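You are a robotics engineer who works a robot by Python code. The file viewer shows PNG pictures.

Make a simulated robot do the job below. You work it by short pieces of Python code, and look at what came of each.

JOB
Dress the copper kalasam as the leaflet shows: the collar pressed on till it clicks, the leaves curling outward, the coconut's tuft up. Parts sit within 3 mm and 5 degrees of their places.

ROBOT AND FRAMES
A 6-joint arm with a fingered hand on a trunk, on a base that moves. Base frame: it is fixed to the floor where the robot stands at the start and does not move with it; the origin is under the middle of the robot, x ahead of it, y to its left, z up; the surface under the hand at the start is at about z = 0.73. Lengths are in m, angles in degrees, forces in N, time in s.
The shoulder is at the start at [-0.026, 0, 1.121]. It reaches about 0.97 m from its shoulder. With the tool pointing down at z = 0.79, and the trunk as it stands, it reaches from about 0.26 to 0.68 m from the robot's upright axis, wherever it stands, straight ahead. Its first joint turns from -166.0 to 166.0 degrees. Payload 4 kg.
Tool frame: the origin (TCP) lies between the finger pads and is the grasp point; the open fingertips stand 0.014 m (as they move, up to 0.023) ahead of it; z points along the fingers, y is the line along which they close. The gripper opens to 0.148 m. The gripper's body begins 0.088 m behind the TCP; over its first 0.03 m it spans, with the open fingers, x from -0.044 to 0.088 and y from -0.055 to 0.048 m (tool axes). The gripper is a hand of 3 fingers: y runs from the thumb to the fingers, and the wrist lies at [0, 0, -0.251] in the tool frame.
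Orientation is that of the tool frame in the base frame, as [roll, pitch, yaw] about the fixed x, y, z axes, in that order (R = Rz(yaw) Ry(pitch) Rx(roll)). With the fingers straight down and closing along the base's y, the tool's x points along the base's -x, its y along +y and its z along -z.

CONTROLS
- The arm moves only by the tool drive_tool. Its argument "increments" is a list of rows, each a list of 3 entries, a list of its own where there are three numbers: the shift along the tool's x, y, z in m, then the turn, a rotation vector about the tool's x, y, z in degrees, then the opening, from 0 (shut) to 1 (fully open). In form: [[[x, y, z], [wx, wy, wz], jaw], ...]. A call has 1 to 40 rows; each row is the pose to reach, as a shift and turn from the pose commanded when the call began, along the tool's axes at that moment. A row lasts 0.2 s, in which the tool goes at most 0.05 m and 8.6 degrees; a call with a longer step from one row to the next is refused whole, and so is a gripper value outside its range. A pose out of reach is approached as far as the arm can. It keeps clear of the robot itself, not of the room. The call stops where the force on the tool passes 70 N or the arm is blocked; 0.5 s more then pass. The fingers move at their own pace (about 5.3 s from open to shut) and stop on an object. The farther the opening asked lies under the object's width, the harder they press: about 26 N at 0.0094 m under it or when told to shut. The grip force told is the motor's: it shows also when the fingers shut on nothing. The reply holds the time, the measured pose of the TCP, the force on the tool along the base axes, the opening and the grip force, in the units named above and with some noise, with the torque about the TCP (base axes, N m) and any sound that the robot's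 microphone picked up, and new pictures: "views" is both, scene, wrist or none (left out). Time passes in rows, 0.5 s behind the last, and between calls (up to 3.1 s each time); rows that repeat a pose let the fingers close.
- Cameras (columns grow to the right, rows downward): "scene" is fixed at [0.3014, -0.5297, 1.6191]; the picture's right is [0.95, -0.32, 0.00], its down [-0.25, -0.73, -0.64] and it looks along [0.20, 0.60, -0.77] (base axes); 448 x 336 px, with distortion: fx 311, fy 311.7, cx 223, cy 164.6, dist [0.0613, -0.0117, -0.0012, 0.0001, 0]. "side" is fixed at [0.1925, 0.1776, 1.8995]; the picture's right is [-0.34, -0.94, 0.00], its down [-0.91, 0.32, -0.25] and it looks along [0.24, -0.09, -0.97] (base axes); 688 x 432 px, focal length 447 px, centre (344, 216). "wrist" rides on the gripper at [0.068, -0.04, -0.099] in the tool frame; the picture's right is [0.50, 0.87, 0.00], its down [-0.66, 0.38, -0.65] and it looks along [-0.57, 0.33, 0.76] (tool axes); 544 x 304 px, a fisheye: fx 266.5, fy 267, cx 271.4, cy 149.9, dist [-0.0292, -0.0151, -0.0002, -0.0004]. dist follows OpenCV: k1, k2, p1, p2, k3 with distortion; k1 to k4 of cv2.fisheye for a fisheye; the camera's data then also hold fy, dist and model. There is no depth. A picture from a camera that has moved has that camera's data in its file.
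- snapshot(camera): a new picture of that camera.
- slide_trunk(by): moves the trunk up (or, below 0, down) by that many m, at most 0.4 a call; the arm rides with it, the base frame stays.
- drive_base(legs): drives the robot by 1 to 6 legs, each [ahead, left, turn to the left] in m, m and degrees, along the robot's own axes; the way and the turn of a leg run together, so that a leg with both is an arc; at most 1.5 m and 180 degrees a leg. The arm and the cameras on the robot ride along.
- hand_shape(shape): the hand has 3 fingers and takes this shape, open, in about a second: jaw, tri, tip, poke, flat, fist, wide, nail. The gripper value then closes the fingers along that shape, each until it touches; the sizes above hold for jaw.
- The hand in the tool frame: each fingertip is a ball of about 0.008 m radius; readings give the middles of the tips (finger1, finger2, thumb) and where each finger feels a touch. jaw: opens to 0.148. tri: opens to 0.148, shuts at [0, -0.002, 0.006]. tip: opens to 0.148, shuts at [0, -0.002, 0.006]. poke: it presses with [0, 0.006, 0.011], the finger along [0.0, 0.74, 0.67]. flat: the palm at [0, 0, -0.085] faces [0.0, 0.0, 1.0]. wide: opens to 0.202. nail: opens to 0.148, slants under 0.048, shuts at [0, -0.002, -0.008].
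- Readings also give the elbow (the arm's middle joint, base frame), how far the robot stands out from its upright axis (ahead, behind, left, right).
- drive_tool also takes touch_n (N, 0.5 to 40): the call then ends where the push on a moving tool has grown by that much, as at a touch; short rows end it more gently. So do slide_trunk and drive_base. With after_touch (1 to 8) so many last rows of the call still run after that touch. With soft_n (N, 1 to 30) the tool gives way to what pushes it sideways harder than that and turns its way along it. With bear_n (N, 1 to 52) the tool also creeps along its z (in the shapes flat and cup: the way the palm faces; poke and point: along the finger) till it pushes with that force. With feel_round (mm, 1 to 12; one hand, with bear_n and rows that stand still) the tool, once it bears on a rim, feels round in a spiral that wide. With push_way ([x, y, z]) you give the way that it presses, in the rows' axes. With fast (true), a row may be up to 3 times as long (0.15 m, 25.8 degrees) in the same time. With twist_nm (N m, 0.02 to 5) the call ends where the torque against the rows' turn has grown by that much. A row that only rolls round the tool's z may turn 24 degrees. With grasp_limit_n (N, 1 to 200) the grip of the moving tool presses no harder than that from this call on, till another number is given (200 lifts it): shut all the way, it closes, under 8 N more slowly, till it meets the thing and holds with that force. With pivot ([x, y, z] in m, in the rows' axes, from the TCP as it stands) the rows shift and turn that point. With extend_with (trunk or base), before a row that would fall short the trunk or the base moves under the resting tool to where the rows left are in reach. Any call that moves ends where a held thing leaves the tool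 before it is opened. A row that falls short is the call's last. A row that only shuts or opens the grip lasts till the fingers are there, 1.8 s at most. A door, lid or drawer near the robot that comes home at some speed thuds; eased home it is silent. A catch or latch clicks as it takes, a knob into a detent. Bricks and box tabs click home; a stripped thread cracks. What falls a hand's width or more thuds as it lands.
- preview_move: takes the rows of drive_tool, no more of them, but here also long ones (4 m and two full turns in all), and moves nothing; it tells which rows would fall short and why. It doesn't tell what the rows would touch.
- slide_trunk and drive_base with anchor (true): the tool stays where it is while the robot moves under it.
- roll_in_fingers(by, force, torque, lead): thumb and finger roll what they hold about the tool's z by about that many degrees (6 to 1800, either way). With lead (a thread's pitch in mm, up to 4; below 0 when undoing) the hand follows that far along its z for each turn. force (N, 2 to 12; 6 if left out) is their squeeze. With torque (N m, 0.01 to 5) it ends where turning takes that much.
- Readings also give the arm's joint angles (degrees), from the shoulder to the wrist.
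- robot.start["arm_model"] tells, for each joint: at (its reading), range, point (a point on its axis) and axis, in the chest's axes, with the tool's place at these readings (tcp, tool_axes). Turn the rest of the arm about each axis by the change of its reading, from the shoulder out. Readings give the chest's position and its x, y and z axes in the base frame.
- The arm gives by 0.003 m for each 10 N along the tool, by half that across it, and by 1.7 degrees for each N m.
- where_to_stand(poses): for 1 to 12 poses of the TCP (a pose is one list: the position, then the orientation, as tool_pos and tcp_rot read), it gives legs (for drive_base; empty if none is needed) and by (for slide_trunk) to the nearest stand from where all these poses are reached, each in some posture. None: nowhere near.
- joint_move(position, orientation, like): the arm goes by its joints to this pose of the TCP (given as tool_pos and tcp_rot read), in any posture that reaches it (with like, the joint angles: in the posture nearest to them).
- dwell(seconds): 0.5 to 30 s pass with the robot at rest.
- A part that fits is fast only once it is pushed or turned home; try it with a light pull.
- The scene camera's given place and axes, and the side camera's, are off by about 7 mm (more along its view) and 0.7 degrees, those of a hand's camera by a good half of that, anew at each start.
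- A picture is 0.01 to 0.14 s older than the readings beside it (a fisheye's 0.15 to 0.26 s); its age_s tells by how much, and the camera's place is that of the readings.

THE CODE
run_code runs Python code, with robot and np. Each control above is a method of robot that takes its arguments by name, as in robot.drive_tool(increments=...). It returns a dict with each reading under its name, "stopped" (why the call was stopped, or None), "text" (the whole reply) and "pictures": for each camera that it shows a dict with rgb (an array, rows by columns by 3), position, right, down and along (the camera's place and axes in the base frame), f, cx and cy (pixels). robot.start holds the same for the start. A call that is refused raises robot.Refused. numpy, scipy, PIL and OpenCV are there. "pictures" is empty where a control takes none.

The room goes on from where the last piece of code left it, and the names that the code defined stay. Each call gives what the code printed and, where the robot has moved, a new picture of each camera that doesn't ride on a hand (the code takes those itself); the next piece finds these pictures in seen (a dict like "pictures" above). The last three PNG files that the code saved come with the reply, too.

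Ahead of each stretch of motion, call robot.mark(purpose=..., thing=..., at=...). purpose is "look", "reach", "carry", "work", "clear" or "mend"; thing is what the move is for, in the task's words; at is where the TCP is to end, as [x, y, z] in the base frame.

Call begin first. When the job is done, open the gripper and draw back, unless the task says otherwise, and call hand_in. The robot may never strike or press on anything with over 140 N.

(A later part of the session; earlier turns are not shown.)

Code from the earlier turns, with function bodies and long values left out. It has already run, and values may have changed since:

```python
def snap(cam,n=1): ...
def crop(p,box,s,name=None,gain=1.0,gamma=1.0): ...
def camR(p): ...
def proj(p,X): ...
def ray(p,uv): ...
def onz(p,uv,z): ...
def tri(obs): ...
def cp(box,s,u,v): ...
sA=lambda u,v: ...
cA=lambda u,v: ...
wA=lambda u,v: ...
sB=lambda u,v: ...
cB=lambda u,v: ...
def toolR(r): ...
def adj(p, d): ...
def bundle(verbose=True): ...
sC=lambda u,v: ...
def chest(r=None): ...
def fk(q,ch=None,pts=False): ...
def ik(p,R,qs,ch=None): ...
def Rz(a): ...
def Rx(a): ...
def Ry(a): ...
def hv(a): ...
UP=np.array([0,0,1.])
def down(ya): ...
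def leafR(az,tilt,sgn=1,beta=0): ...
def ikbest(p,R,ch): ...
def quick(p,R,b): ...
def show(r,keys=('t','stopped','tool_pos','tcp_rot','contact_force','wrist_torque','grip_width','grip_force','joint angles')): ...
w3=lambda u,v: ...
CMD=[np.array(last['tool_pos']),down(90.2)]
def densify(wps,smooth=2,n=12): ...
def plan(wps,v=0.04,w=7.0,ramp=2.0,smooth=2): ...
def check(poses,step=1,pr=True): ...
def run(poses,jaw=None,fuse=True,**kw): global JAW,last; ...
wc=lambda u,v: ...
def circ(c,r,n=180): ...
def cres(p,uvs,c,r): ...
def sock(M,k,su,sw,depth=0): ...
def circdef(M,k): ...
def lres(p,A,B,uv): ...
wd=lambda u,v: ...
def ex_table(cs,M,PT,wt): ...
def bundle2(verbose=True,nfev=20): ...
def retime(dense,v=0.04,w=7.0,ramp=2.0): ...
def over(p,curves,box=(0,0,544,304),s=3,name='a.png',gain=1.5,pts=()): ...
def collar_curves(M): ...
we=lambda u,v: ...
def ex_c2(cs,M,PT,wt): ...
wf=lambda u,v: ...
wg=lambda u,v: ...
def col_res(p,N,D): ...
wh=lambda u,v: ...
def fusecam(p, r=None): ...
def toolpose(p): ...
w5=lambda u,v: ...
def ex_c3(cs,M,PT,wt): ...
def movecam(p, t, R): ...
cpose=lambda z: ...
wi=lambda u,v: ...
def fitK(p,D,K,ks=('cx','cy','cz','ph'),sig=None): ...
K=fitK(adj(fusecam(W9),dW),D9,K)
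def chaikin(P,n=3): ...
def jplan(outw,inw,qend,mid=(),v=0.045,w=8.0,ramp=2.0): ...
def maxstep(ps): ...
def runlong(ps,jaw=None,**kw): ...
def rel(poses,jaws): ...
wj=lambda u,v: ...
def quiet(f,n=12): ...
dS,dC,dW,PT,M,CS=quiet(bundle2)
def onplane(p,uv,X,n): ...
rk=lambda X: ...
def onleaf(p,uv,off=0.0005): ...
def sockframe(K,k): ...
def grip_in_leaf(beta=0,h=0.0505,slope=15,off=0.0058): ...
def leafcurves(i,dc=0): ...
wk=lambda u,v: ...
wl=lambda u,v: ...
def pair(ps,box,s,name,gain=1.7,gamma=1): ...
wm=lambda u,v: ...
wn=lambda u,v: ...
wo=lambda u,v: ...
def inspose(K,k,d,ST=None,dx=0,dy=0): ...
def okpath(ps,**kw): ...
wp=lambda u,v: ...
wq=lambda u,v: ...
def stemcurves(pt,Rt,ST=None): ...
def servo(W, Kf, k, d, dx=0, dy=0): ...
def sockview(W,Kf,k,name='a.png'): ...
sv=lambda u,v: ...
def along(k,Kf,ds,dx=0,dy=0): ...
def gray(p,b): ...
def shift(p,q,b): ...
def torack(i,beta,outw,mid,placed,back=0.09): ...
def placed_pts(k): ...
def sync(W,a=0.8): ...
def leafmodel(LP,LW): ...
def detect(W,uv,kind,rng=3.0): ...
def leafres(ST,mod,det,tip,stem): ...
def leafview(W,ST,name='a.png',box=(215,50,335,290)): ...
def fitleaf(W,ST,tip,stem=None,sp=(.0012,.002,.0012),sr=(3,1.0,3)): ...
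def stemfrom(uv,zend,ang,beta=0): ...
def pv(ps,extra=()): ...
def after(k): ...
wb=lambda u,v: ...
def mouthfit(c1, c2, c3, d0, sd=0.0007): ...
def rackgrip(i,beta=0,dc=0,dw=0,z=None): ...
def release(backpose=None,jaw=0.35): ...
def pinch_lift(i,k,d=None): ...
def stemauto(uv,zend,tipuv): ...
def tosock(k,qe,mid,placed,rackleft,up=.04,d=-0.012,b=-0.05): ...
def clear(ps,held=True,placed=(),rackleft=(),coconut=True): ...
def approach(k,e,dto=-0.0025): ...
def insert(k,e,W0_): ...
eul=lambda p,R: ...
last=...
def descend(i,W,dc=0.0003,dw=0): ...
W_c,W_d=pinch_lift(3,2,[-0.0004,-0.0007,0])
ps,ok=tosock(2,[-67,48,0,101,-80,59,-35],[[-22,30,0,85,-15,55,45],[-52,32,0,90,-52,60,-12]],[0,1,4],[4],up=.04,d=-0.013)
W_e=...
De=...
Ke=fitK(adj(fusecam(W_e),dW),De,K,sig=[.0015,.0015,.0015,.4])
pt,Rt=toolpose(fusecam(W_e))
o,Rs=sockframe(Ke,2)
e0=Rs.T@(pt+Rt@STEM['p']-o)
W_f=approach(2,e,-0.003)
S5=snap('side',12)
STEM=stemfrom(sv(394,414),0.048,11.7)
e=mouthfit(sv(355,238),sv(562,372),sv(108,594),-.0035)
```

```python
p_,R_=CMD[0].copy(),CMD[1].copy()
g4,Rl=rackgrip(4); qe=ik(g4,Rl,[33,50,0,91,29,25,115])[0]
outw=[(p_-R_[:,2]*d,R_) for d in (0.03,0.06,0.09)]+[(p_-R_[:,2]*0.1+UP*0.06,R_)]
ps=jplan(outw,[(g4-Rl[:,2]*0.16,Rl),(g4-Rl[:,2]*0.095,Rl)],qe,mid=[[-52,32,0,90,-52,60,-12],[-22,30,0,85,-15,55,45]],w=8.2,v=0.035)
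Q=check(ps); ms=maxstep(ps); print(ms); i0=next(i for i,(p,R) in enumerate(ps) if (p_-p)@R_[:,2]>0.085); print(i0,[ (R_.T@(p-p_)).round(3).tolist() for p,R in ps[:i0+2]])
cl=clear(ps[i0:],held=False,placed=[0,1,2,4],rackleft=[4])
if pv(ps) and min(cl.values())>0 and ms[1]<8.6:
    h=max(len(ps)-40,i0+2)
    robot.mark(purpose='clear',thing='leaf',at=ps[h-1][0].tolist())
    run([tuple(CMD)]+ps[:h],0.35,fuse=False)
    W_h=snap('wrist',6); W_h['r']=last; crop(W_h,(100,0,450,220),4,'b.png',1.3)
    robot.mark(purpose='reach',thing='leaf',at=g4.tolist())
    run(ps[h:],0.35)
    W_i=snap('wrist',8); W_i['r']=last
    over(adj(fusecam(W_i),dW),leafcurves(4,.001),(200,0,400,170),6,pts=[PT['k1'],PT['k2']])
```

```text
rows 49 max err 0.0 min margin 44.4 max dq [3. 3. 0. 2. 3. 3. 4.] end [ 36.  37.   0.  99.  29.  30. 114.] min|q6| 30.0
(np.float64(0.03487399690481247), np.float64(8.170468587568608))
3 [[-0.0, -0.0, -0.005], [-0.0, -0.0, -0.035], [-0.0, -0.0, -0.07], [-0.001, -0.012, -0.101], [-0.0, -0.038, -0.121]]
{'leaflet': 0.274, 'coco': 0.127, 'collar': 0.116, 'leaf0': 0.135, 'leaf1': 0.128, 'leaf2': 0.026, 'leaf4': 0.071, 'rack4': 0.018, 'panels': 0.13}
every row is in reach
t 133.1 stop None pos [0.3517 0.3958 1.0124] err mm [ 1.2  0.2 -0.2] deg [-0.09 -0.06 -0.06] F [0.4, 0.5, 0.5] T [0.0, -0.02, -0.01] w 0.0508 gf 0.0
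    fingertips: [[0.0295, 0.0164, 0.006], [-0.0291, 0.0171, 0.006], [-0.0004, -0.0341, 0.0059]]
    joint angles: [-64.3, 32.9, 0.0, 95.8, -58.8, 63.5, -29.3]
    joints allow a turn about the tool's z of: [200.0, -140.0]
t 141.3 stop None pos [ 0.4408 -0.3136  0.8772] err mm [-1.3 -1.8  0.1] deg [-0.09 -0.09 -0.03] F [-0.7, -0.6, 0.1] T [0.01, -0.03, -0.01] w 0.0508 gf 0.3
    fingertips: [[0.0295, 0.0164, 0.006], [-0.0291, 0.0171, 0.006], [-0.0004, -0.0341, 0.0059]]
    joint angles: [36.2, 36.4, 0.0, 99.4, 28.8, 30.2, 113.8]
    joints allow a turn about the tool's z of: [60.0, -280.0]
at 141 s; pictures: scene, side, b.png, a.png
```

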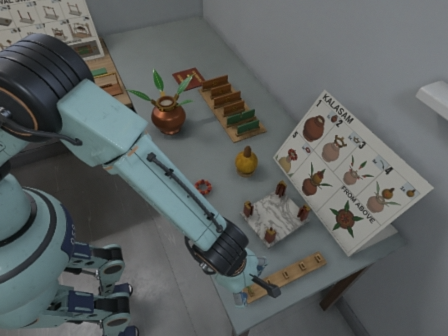

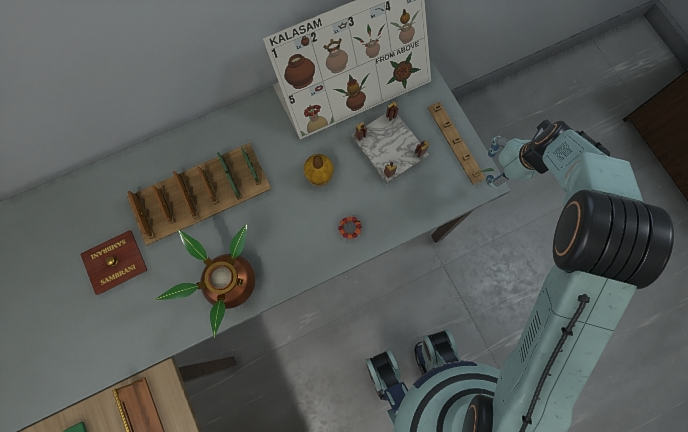

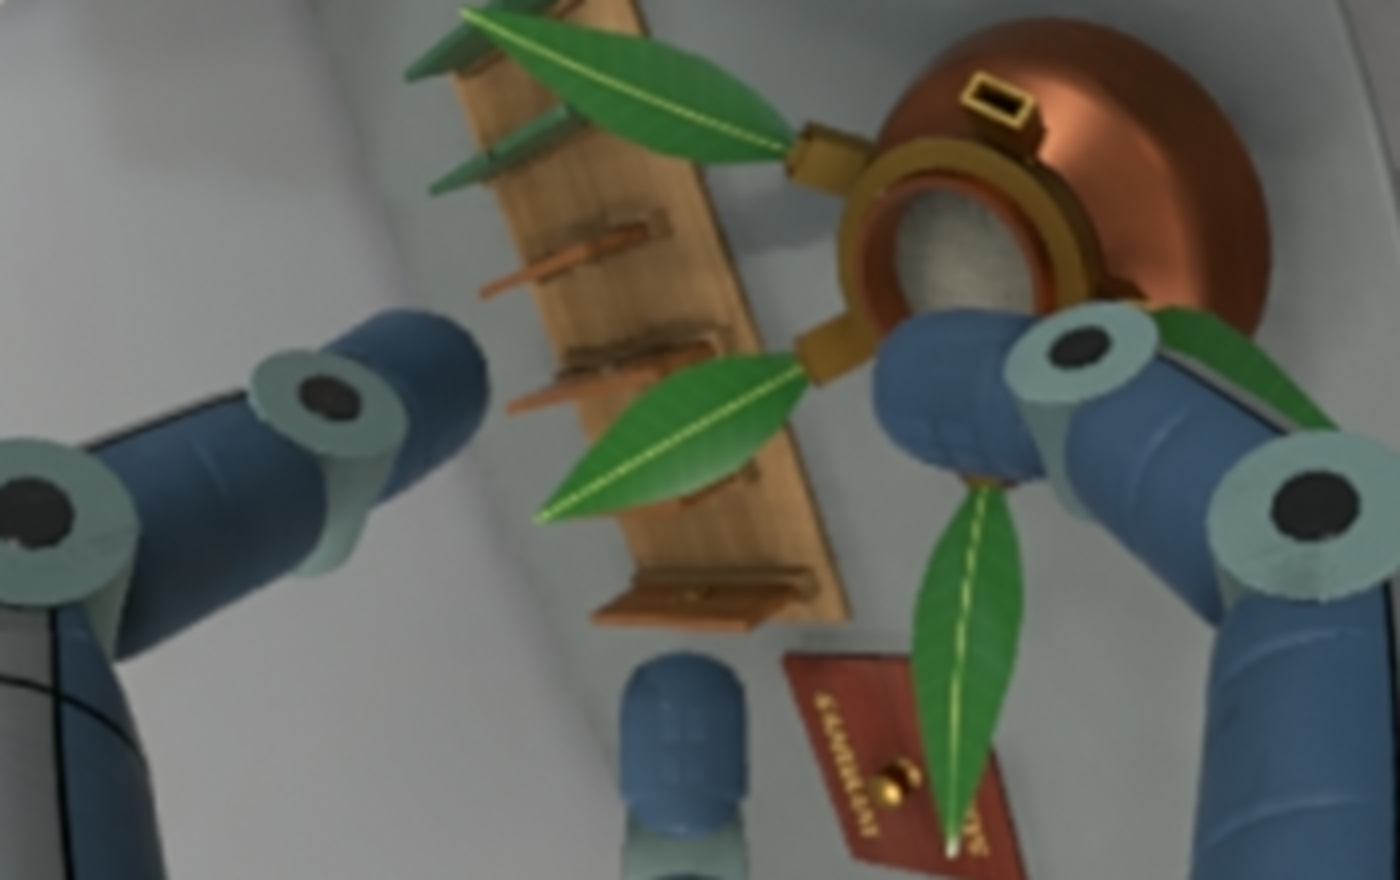

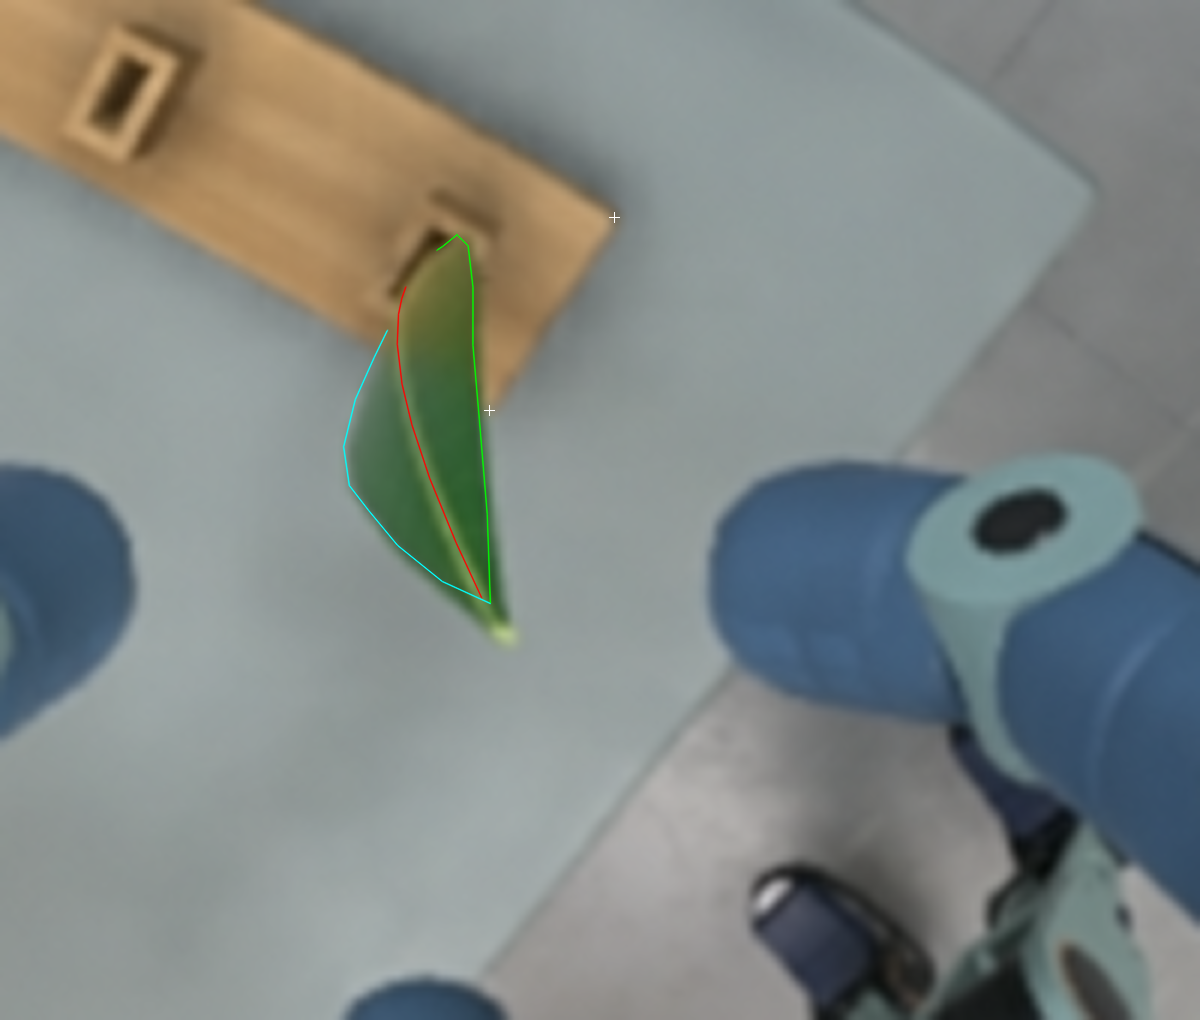

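```python
W_j=descend(4,W_i,0.0002,0.0)
```

```text
t 143.8 stop None pos [ 0.4661 -0.3093  0.7867] err mm [ 1.2 -0.2  1.7] deg [-0.    0.02  0.07] F [0.2, -0.3, 0.4] T [-0.01, -0.01, -0.03] w 0.0296 gf 0.1
    fingertips: [[0.0204, 0.011, 0.006], [-0.02, 0.0123, 0.007], [-0.0001, -0.0217, 0.0066]]
    joint angles: [33.7, 48.8, 0.0, 93.0, 33.7, 24.5, 110.3]
    joints allow a turn about the tool's z of: [60.0, -280.0]
tool in rack [-0.1022  0.0003  0.7858] wanted [-0.1018 -0.      0.785 ]
at 144 s; pictures: scene, side, a.png
```

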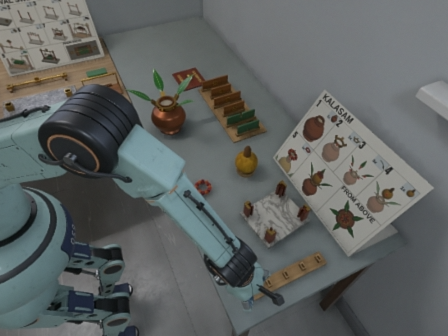

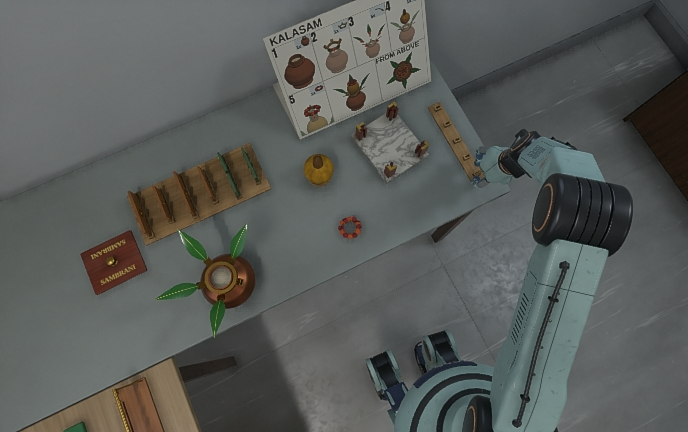

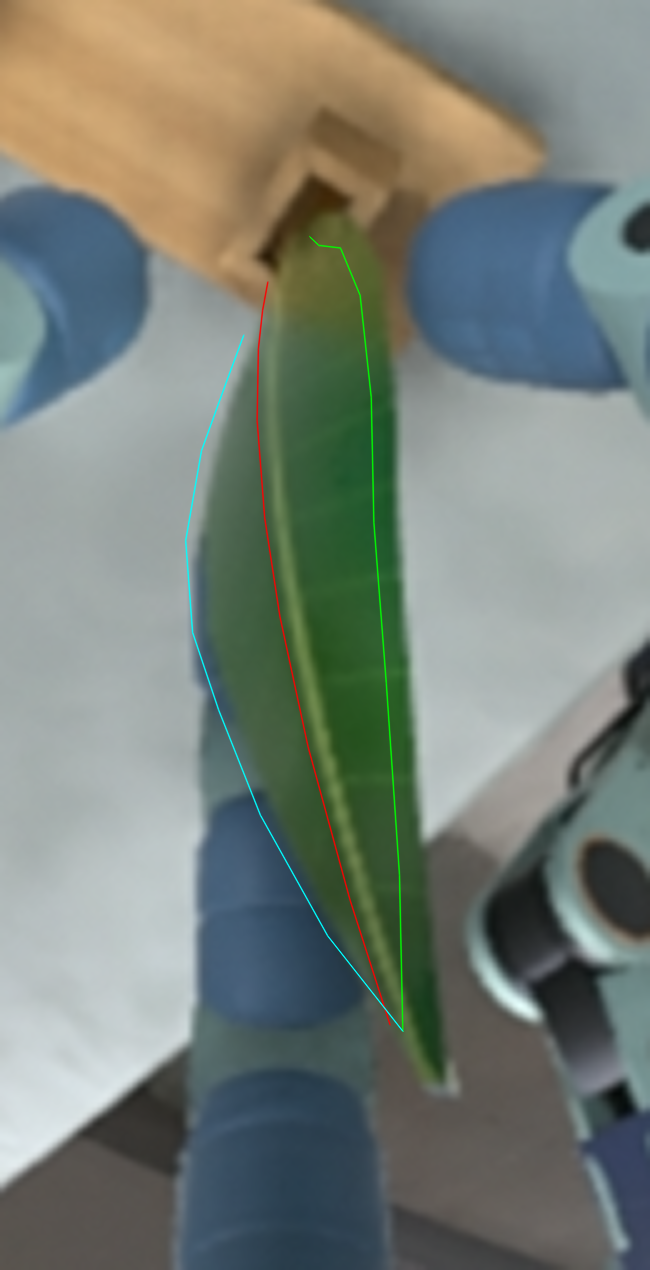

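```python
W_k,W_l=pinch_lift(4,3,[0.0008,0.0011,0])
```

```text
t 145.5 stop None pos [ 0.4646 -0.3112  0.7852] err mm [ 0.2 -1.1 -0.2] deg [-0.01  0.11  0.04] F [-0.3, -1.3, -0.7] T [0.0, 0.0, -0.01] w 0.0019 gf 10.1
    mean force: [0.27, -0.08, 0.12]
    fingertips: [[0.0057, 0.005, 0.0062], [-0.0057, 0.005, 0.0068], [-0.0001, -0.0102, 0.006]]
    touch: [[0.0044, 0.0007, 0.0064], [-0.0041, 0.0016, 0.0057], [0.0003, -0.004, 0.0063]]
    joint angles: [33.9, 48.8, 0.0, 93.0, 33.8, 24.5, 110.0]
    joints allow a turn about the tool's z of: [60.0, -280.0]
grasp [-0.1008  0.0013  0.7851] [-0.1012  0.0014  0.7853]
t 147.1 stop None pos [ 0.4649 -0.3103  0.8365] err mm [0.4 0.2 1.2] deg [ 0.   -0.03  0.02] F [0.2, 0.5, -0.4] T [0.02, -0.01, 0.03] w 0.0023 gf 9.9
    fingertips: [[0.006, 0.0036, 0.0057], [-0.0065, 0.0046, 0.0054], [0.0005, -0.0089, 0.0059]]
    touch: [[0.0028, 0.0014, 0.0059], [-0.003, 0.001, 0.0062], [-0.0001, -0.0042, 0.0054]]
    joint angles: [34.3, 42.8, 0.0, 94.6, 29.4, 28.3, 114.6]
    joints allow a turn about the tool's z of: [50.0, -280.0]
at 147 s; pictures: scene, side, a.png, b.png
```

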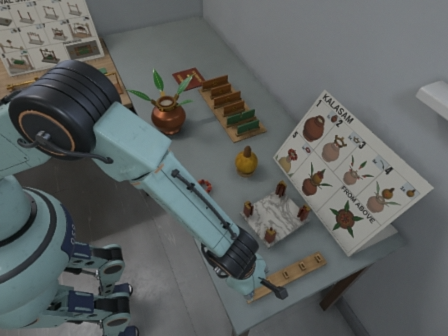

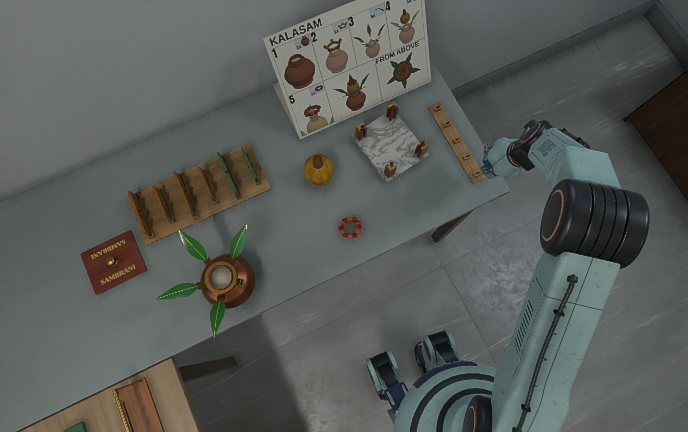

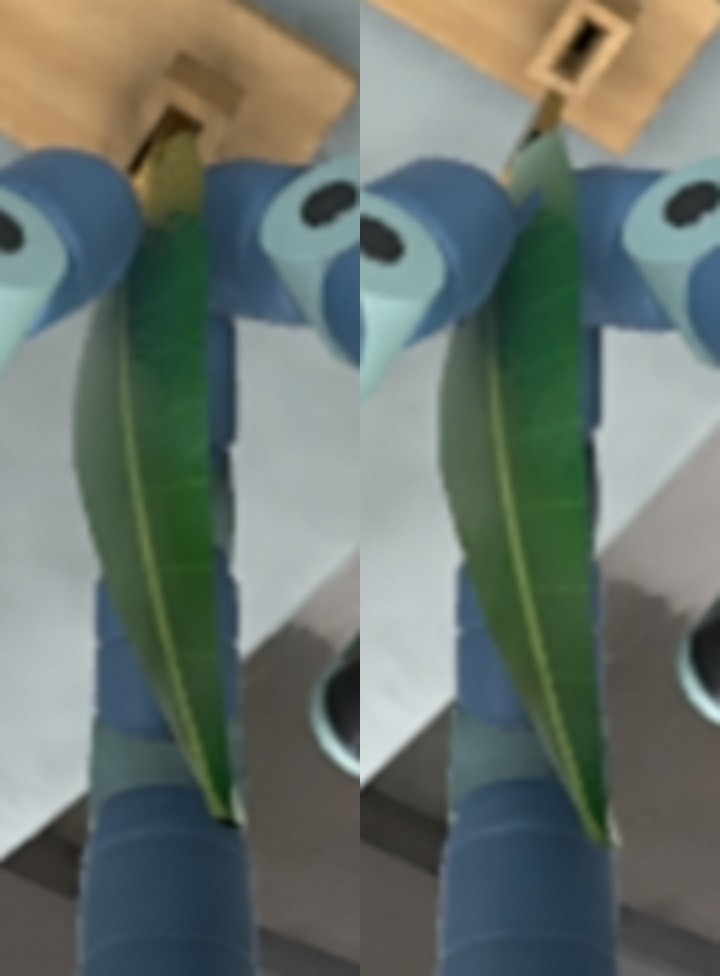

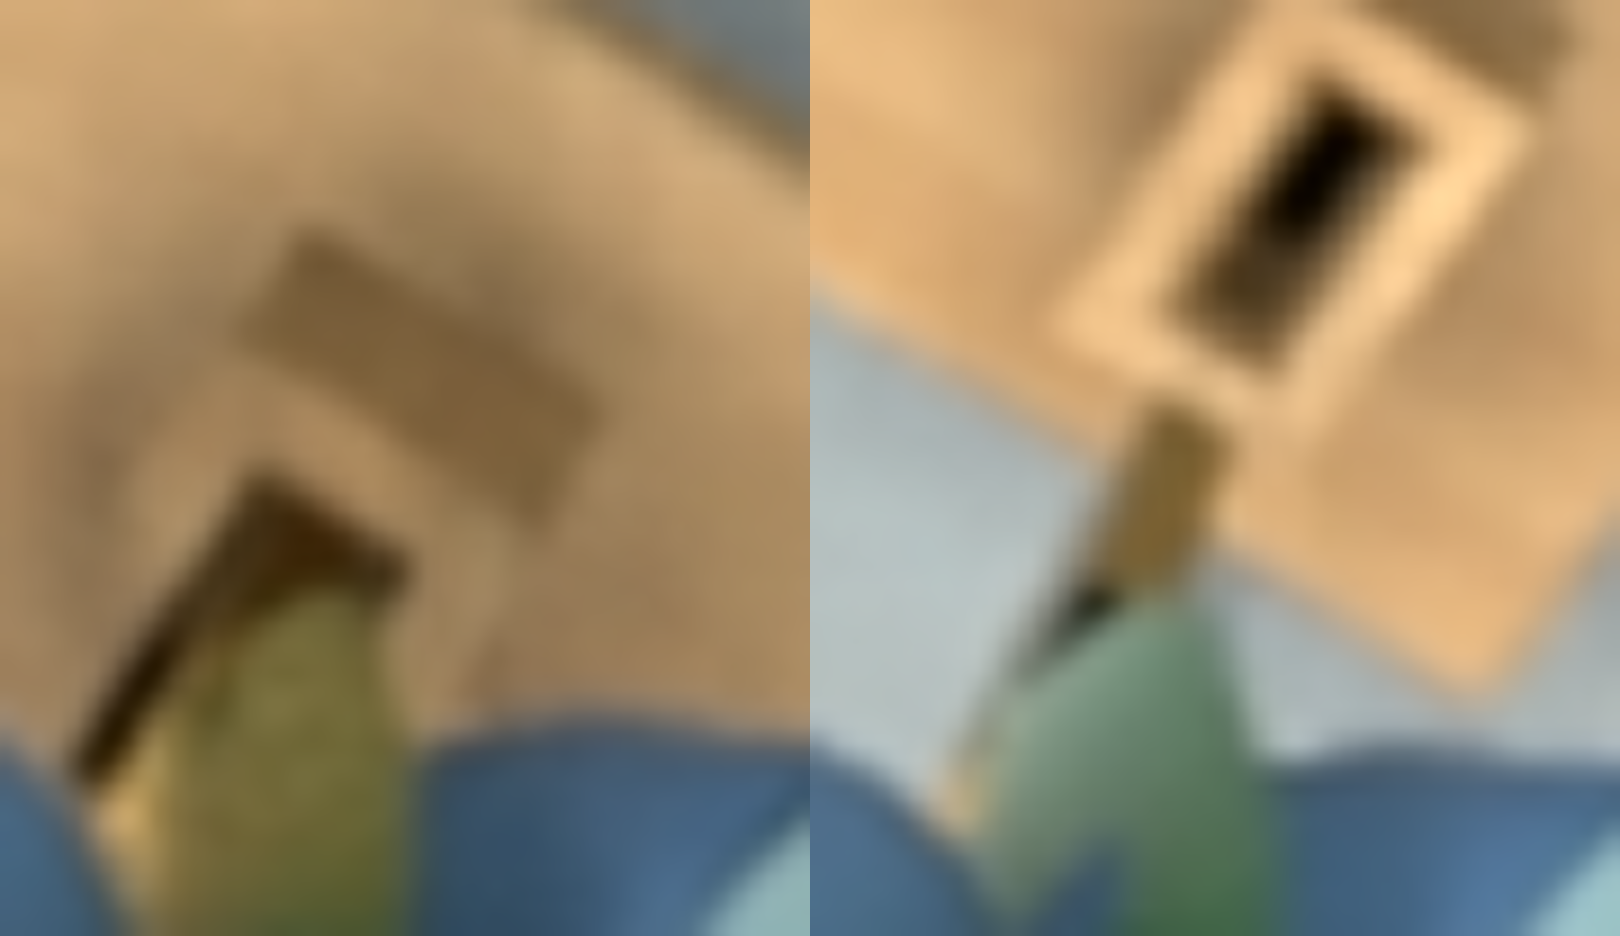

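```python
STEM=stemauto(sv(380,410),0.0477,cp((230,60),4,247,843))
for k_ in ('cx','cy','cz'): K[k_]=.5*(K[k_]+Ke[k_])
ps,ok=tosock(3,[-30,34,0,131,151,42,1],[],[0,1,2,4],[],up=.025,d=-0.013)
if ok and pv(ps,after(3)):
    runlong(ps)
    W_m=snap('wrist',12); W_m['r']=last
    sockview(W_m,K,3)
    over(adj(fusecam(W_m),dW),collar_curves(K),(195,0,305,120),10,'b.png',1.8)
    pair([W_l,W_m],(230,60,320,304),4,'c.png')
```

```text
stem end [-0.      0.0031  0.0477] tip [-0.      0.0077 -0.0626] length 0.1104 stem angle 11.8
rows 23 max err 0.0 min margin 11.1 max dq [ 6.  4.  0.  4. 12.  4. 12.] end [-29.  29.   0. 134. 149.  39.   2.] min|q6| 29.0
{'leaflet': 0.273, 'coco': 0.1, 'collar': 0.003, 'leaf0': 0.087, 'leaf1': 0.087, 'leaf2': 0.048, 'leaf4': 0.038, 'panels': 0.093}
[[0.46, -0.31, 0.84], [0.49, -0.24, 0.94], [0.51, -0.07, 0.95], [0.5, 0.1, 0.96], [0.42, 0.25, 0.97], [0.36, 0.32, 0.91]] [0.042 4.842]
every row is in reach
every row is in reach
t 152.2 stop None pos [0.3595 0.3199 0.9071] err mm [ 0.8 -0.1  0.8] deg [0.24 0.09 0.13] F [0.6, -0.1, 0.4] T [-0.01, 0.04, -0.03] w 0.0019 gf 10.2
    fingertips: [[0.007, 0.0034, 0.0044], [-0.0065, 0.0046, 0.0054], [0.0002, -0.0099, 0.0061]]
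    touch: [[0.0036, 0.0007, 0.0056], [-0.0044, 0.0, 0.0059], [0.0012, -0.0048, 0.007]]
    joint angles: [-28.8, 28.9, 0.0, 134.2, 148.6, 39.1, 2.9]
    joints allow a turn about the tool's z of: [170.0, -170.0]
stem end in socket frame (by readings) [ 0.0001 -0.0003 -0.0135]
at 152 s; pictures: scene, side, a.png, b.png, c.png
```

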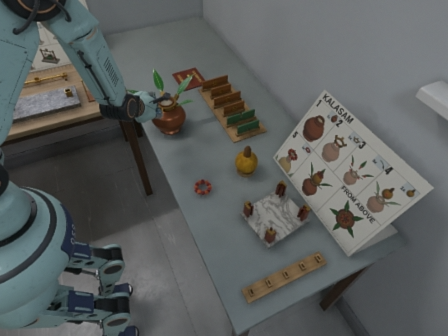

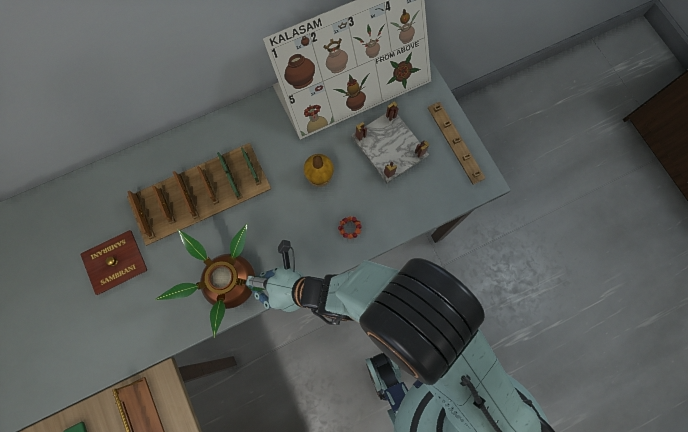

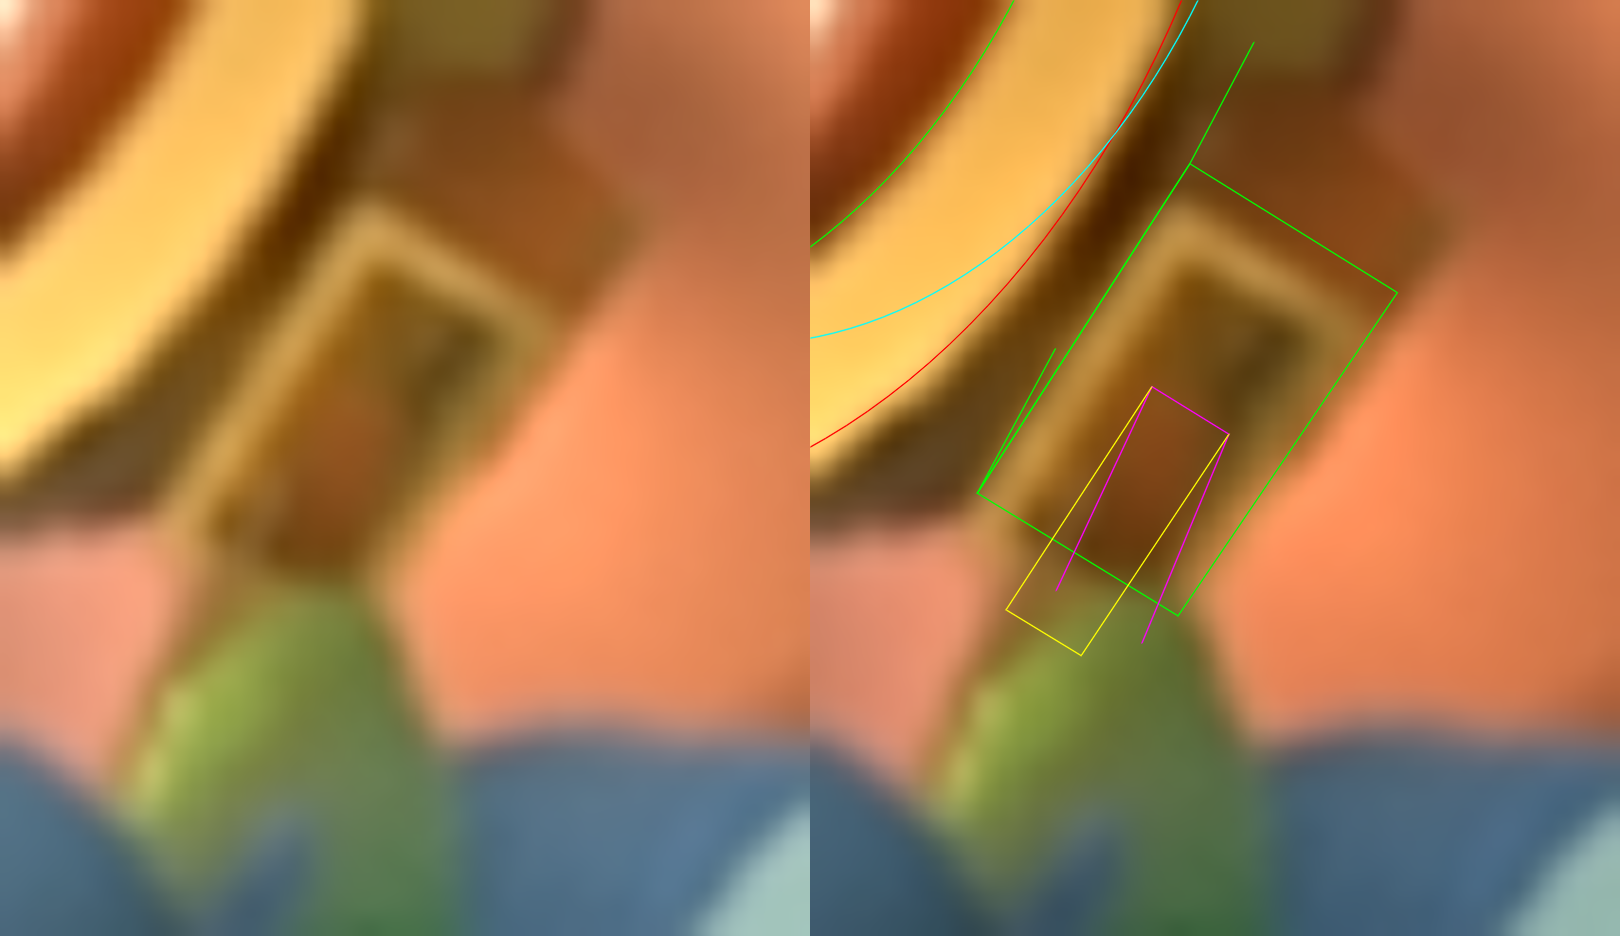

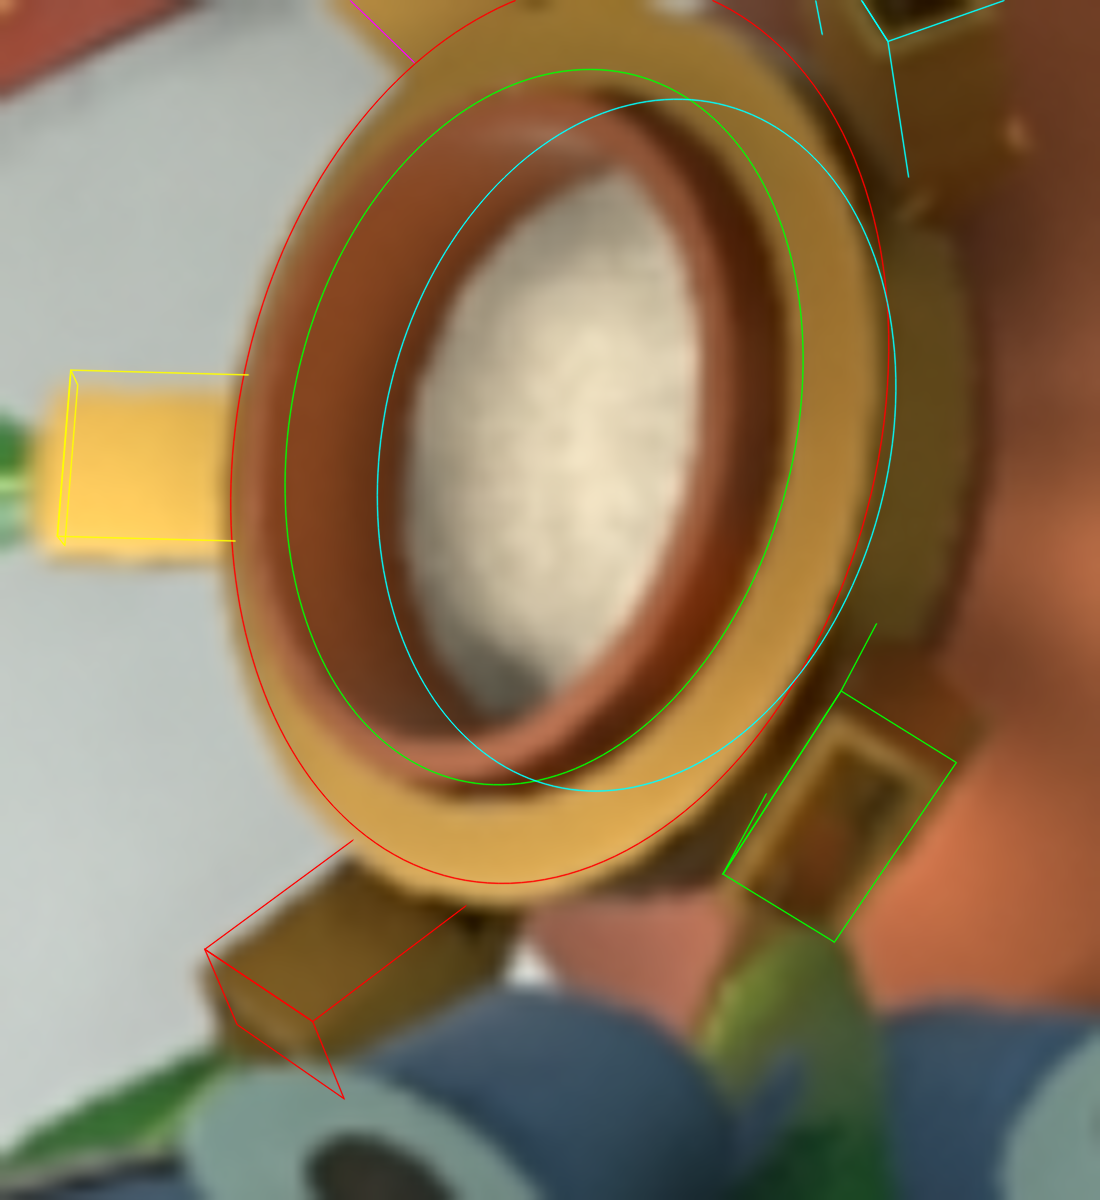

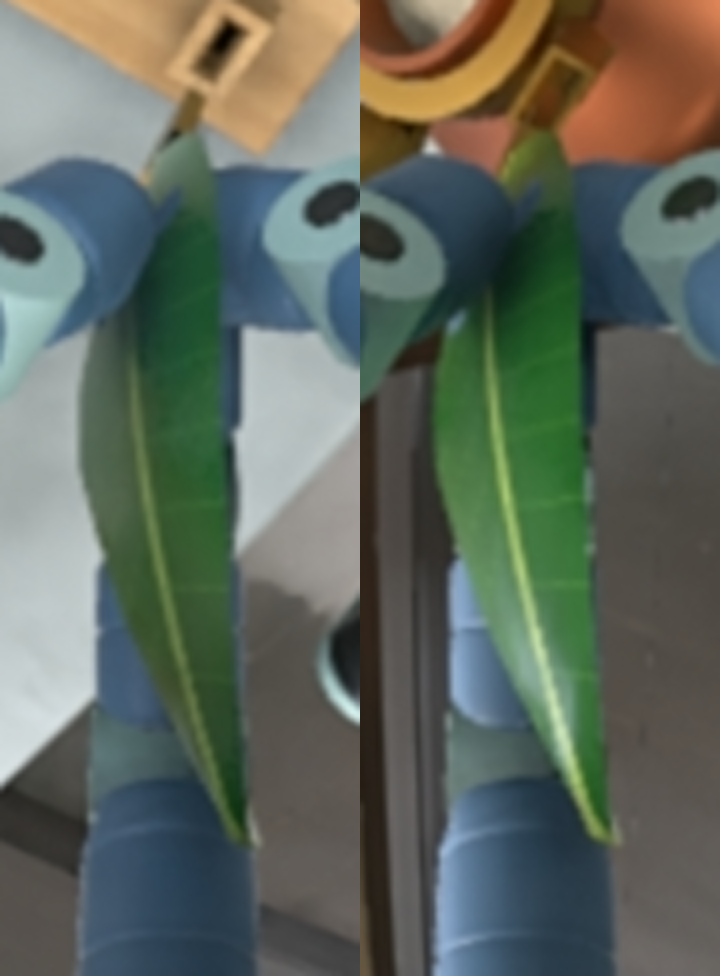

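```python
import inspect
STEM=stemfrom(sv(362,396),0.0477,11.5); print(STEM)
e=mouthfit(sv(370,192),sv(574,322),sv(148,528),-0.013)
p,R=inspose(K,3,0.016)
robot.mark(purpose='carry',thing='leaf',at=list(map(float,p)))
if np.hypot(e[0],e[1])<0.004: W=approach(3,e,-0.003); W_n=W
```

```text
{'p': array([0.0001, 0.0023, 0.0477]), 'R': array([[ 1.    ,  0.    ,  0.    ],
       [ 0.    ,  0.9799,  0.1994],
       [ 0.    , -0.1994,  0.9799]])}
stem end in socket frame (picture) [ 0.0013 -0.0013 -0.0129] [-0.5  0.3 -0.   0.1  0.5 -0.4  0.1]
t 153.3 stop None pos [0.3624 0.3254 0.8993] err mm [1.8 0.5 1.3] deg [0.2  0.14 0.08] F [-0.1, 1.3, 0.9] T [-0.01, -0.03, 0.02] w 0.0015 gf 9.8
    fingertips: [[0.007, 0.0034, 0.0044], [-0.0065, 0.0046, 0.0054], [0.0002, -0.0099, 0.0061]]
    touch: [[0.0051, -0.0007, 0.006], [-0.0038, 0.0006, 0.0056], [0.0008, -0.0052, 0.0058]]
    joint angles: [-29.3, 30.7, 0.0, 133.2, 149.7, 39.7, 2.1]
    joints allow a turn about the tool's z of: [170.0, -170.0]
stem end in socket frame (by readings) [-0.0011 -0.0009 -0.0035]
at 153 s; pictures: scene, side, a.png
```

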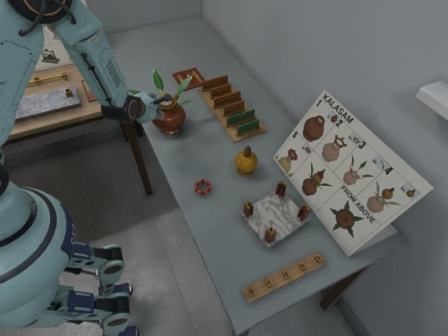

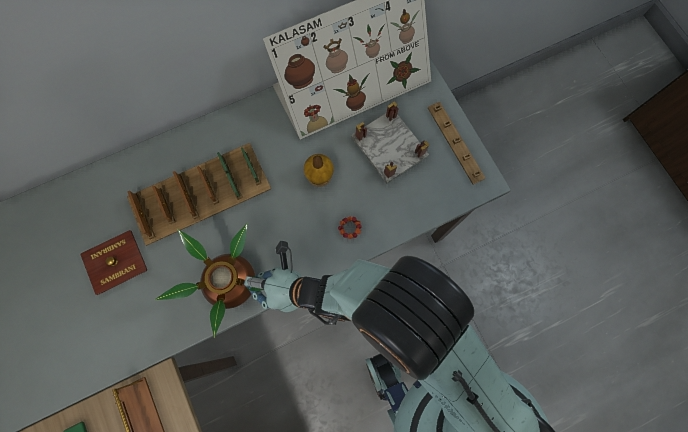

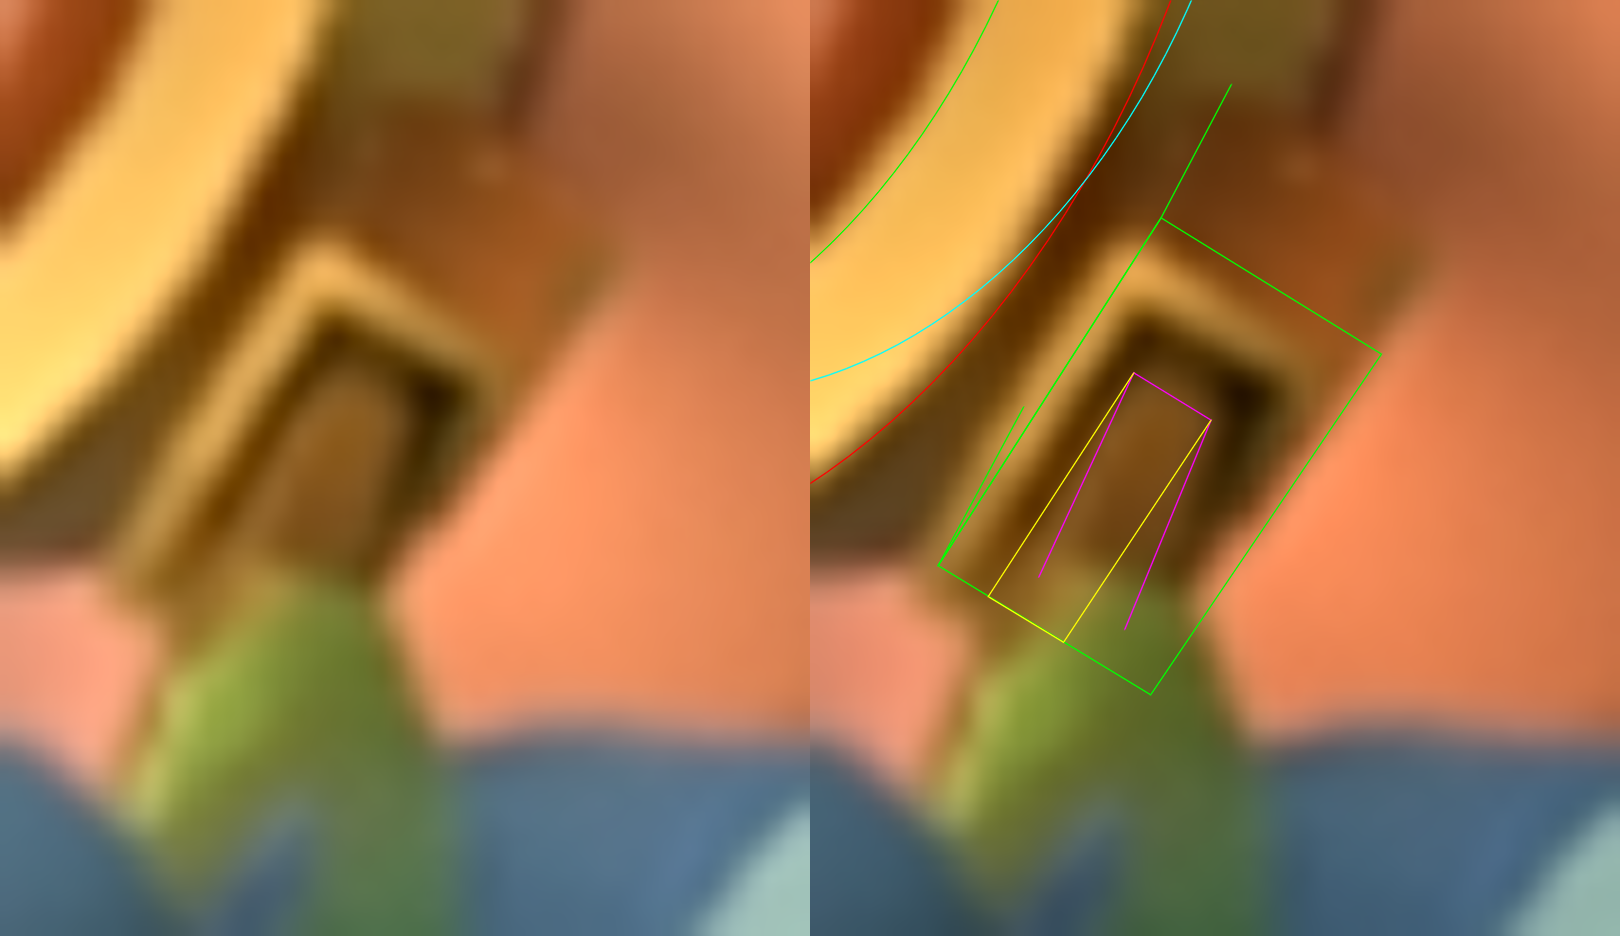

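```python
e=mouthfit(sv(315,230),sv(532,366),sv(94,580),-0.003)
if np.hypot(e[0],e[1])<0.0012: W_o=insert(3,e,W_n)
```

```text
stem end in socket frame (picture) [-0.0002 -0.0001 -0.003 ] [-0.1  0.1  0.3  0.1 -0.3 -0.1 -0.1]
t 155.8 stop stopped in row 10: the force on the tool changed by as much as was asked; the commanded pose now lies on the row's line, as far along as the tool got pos [0.3663 0.333  0.8835] err mm [-1.5 -2.8  2.6] deg [0.14 0.05 0.08] F [0.2, -0.7, 1.4] T [0.03, -0.02, -0.02] w 0.0017 gf 9.9
    fingertips: [[0.007, 0.0034, 0.0044], [-0.0065, 0.0046, 0.0054], [0.0001, -0.0095, 0.0065]]
    touch: [[0.0054, -0.0009, 0.0051], [-0.0042, -0.0003, 0.0045], [-0.0002, -0.004, 0.0063]]
    joint angles: [-29.9, 33.5, 0.0, 131.1, 150.8, 40.3, 1.3]
    joints allow a turn about the tool's z of: [170.0, -170.0]
    stopped in row 10: the force on the tool changed by as much as was asked; the commanded pose now lies on the row's line, as far along as the tool got
stem end in socket frame (by readings) [-0.0008  0.0009  0.0144]
at 156 s; pictures: scene, side, a.png, b.png
```

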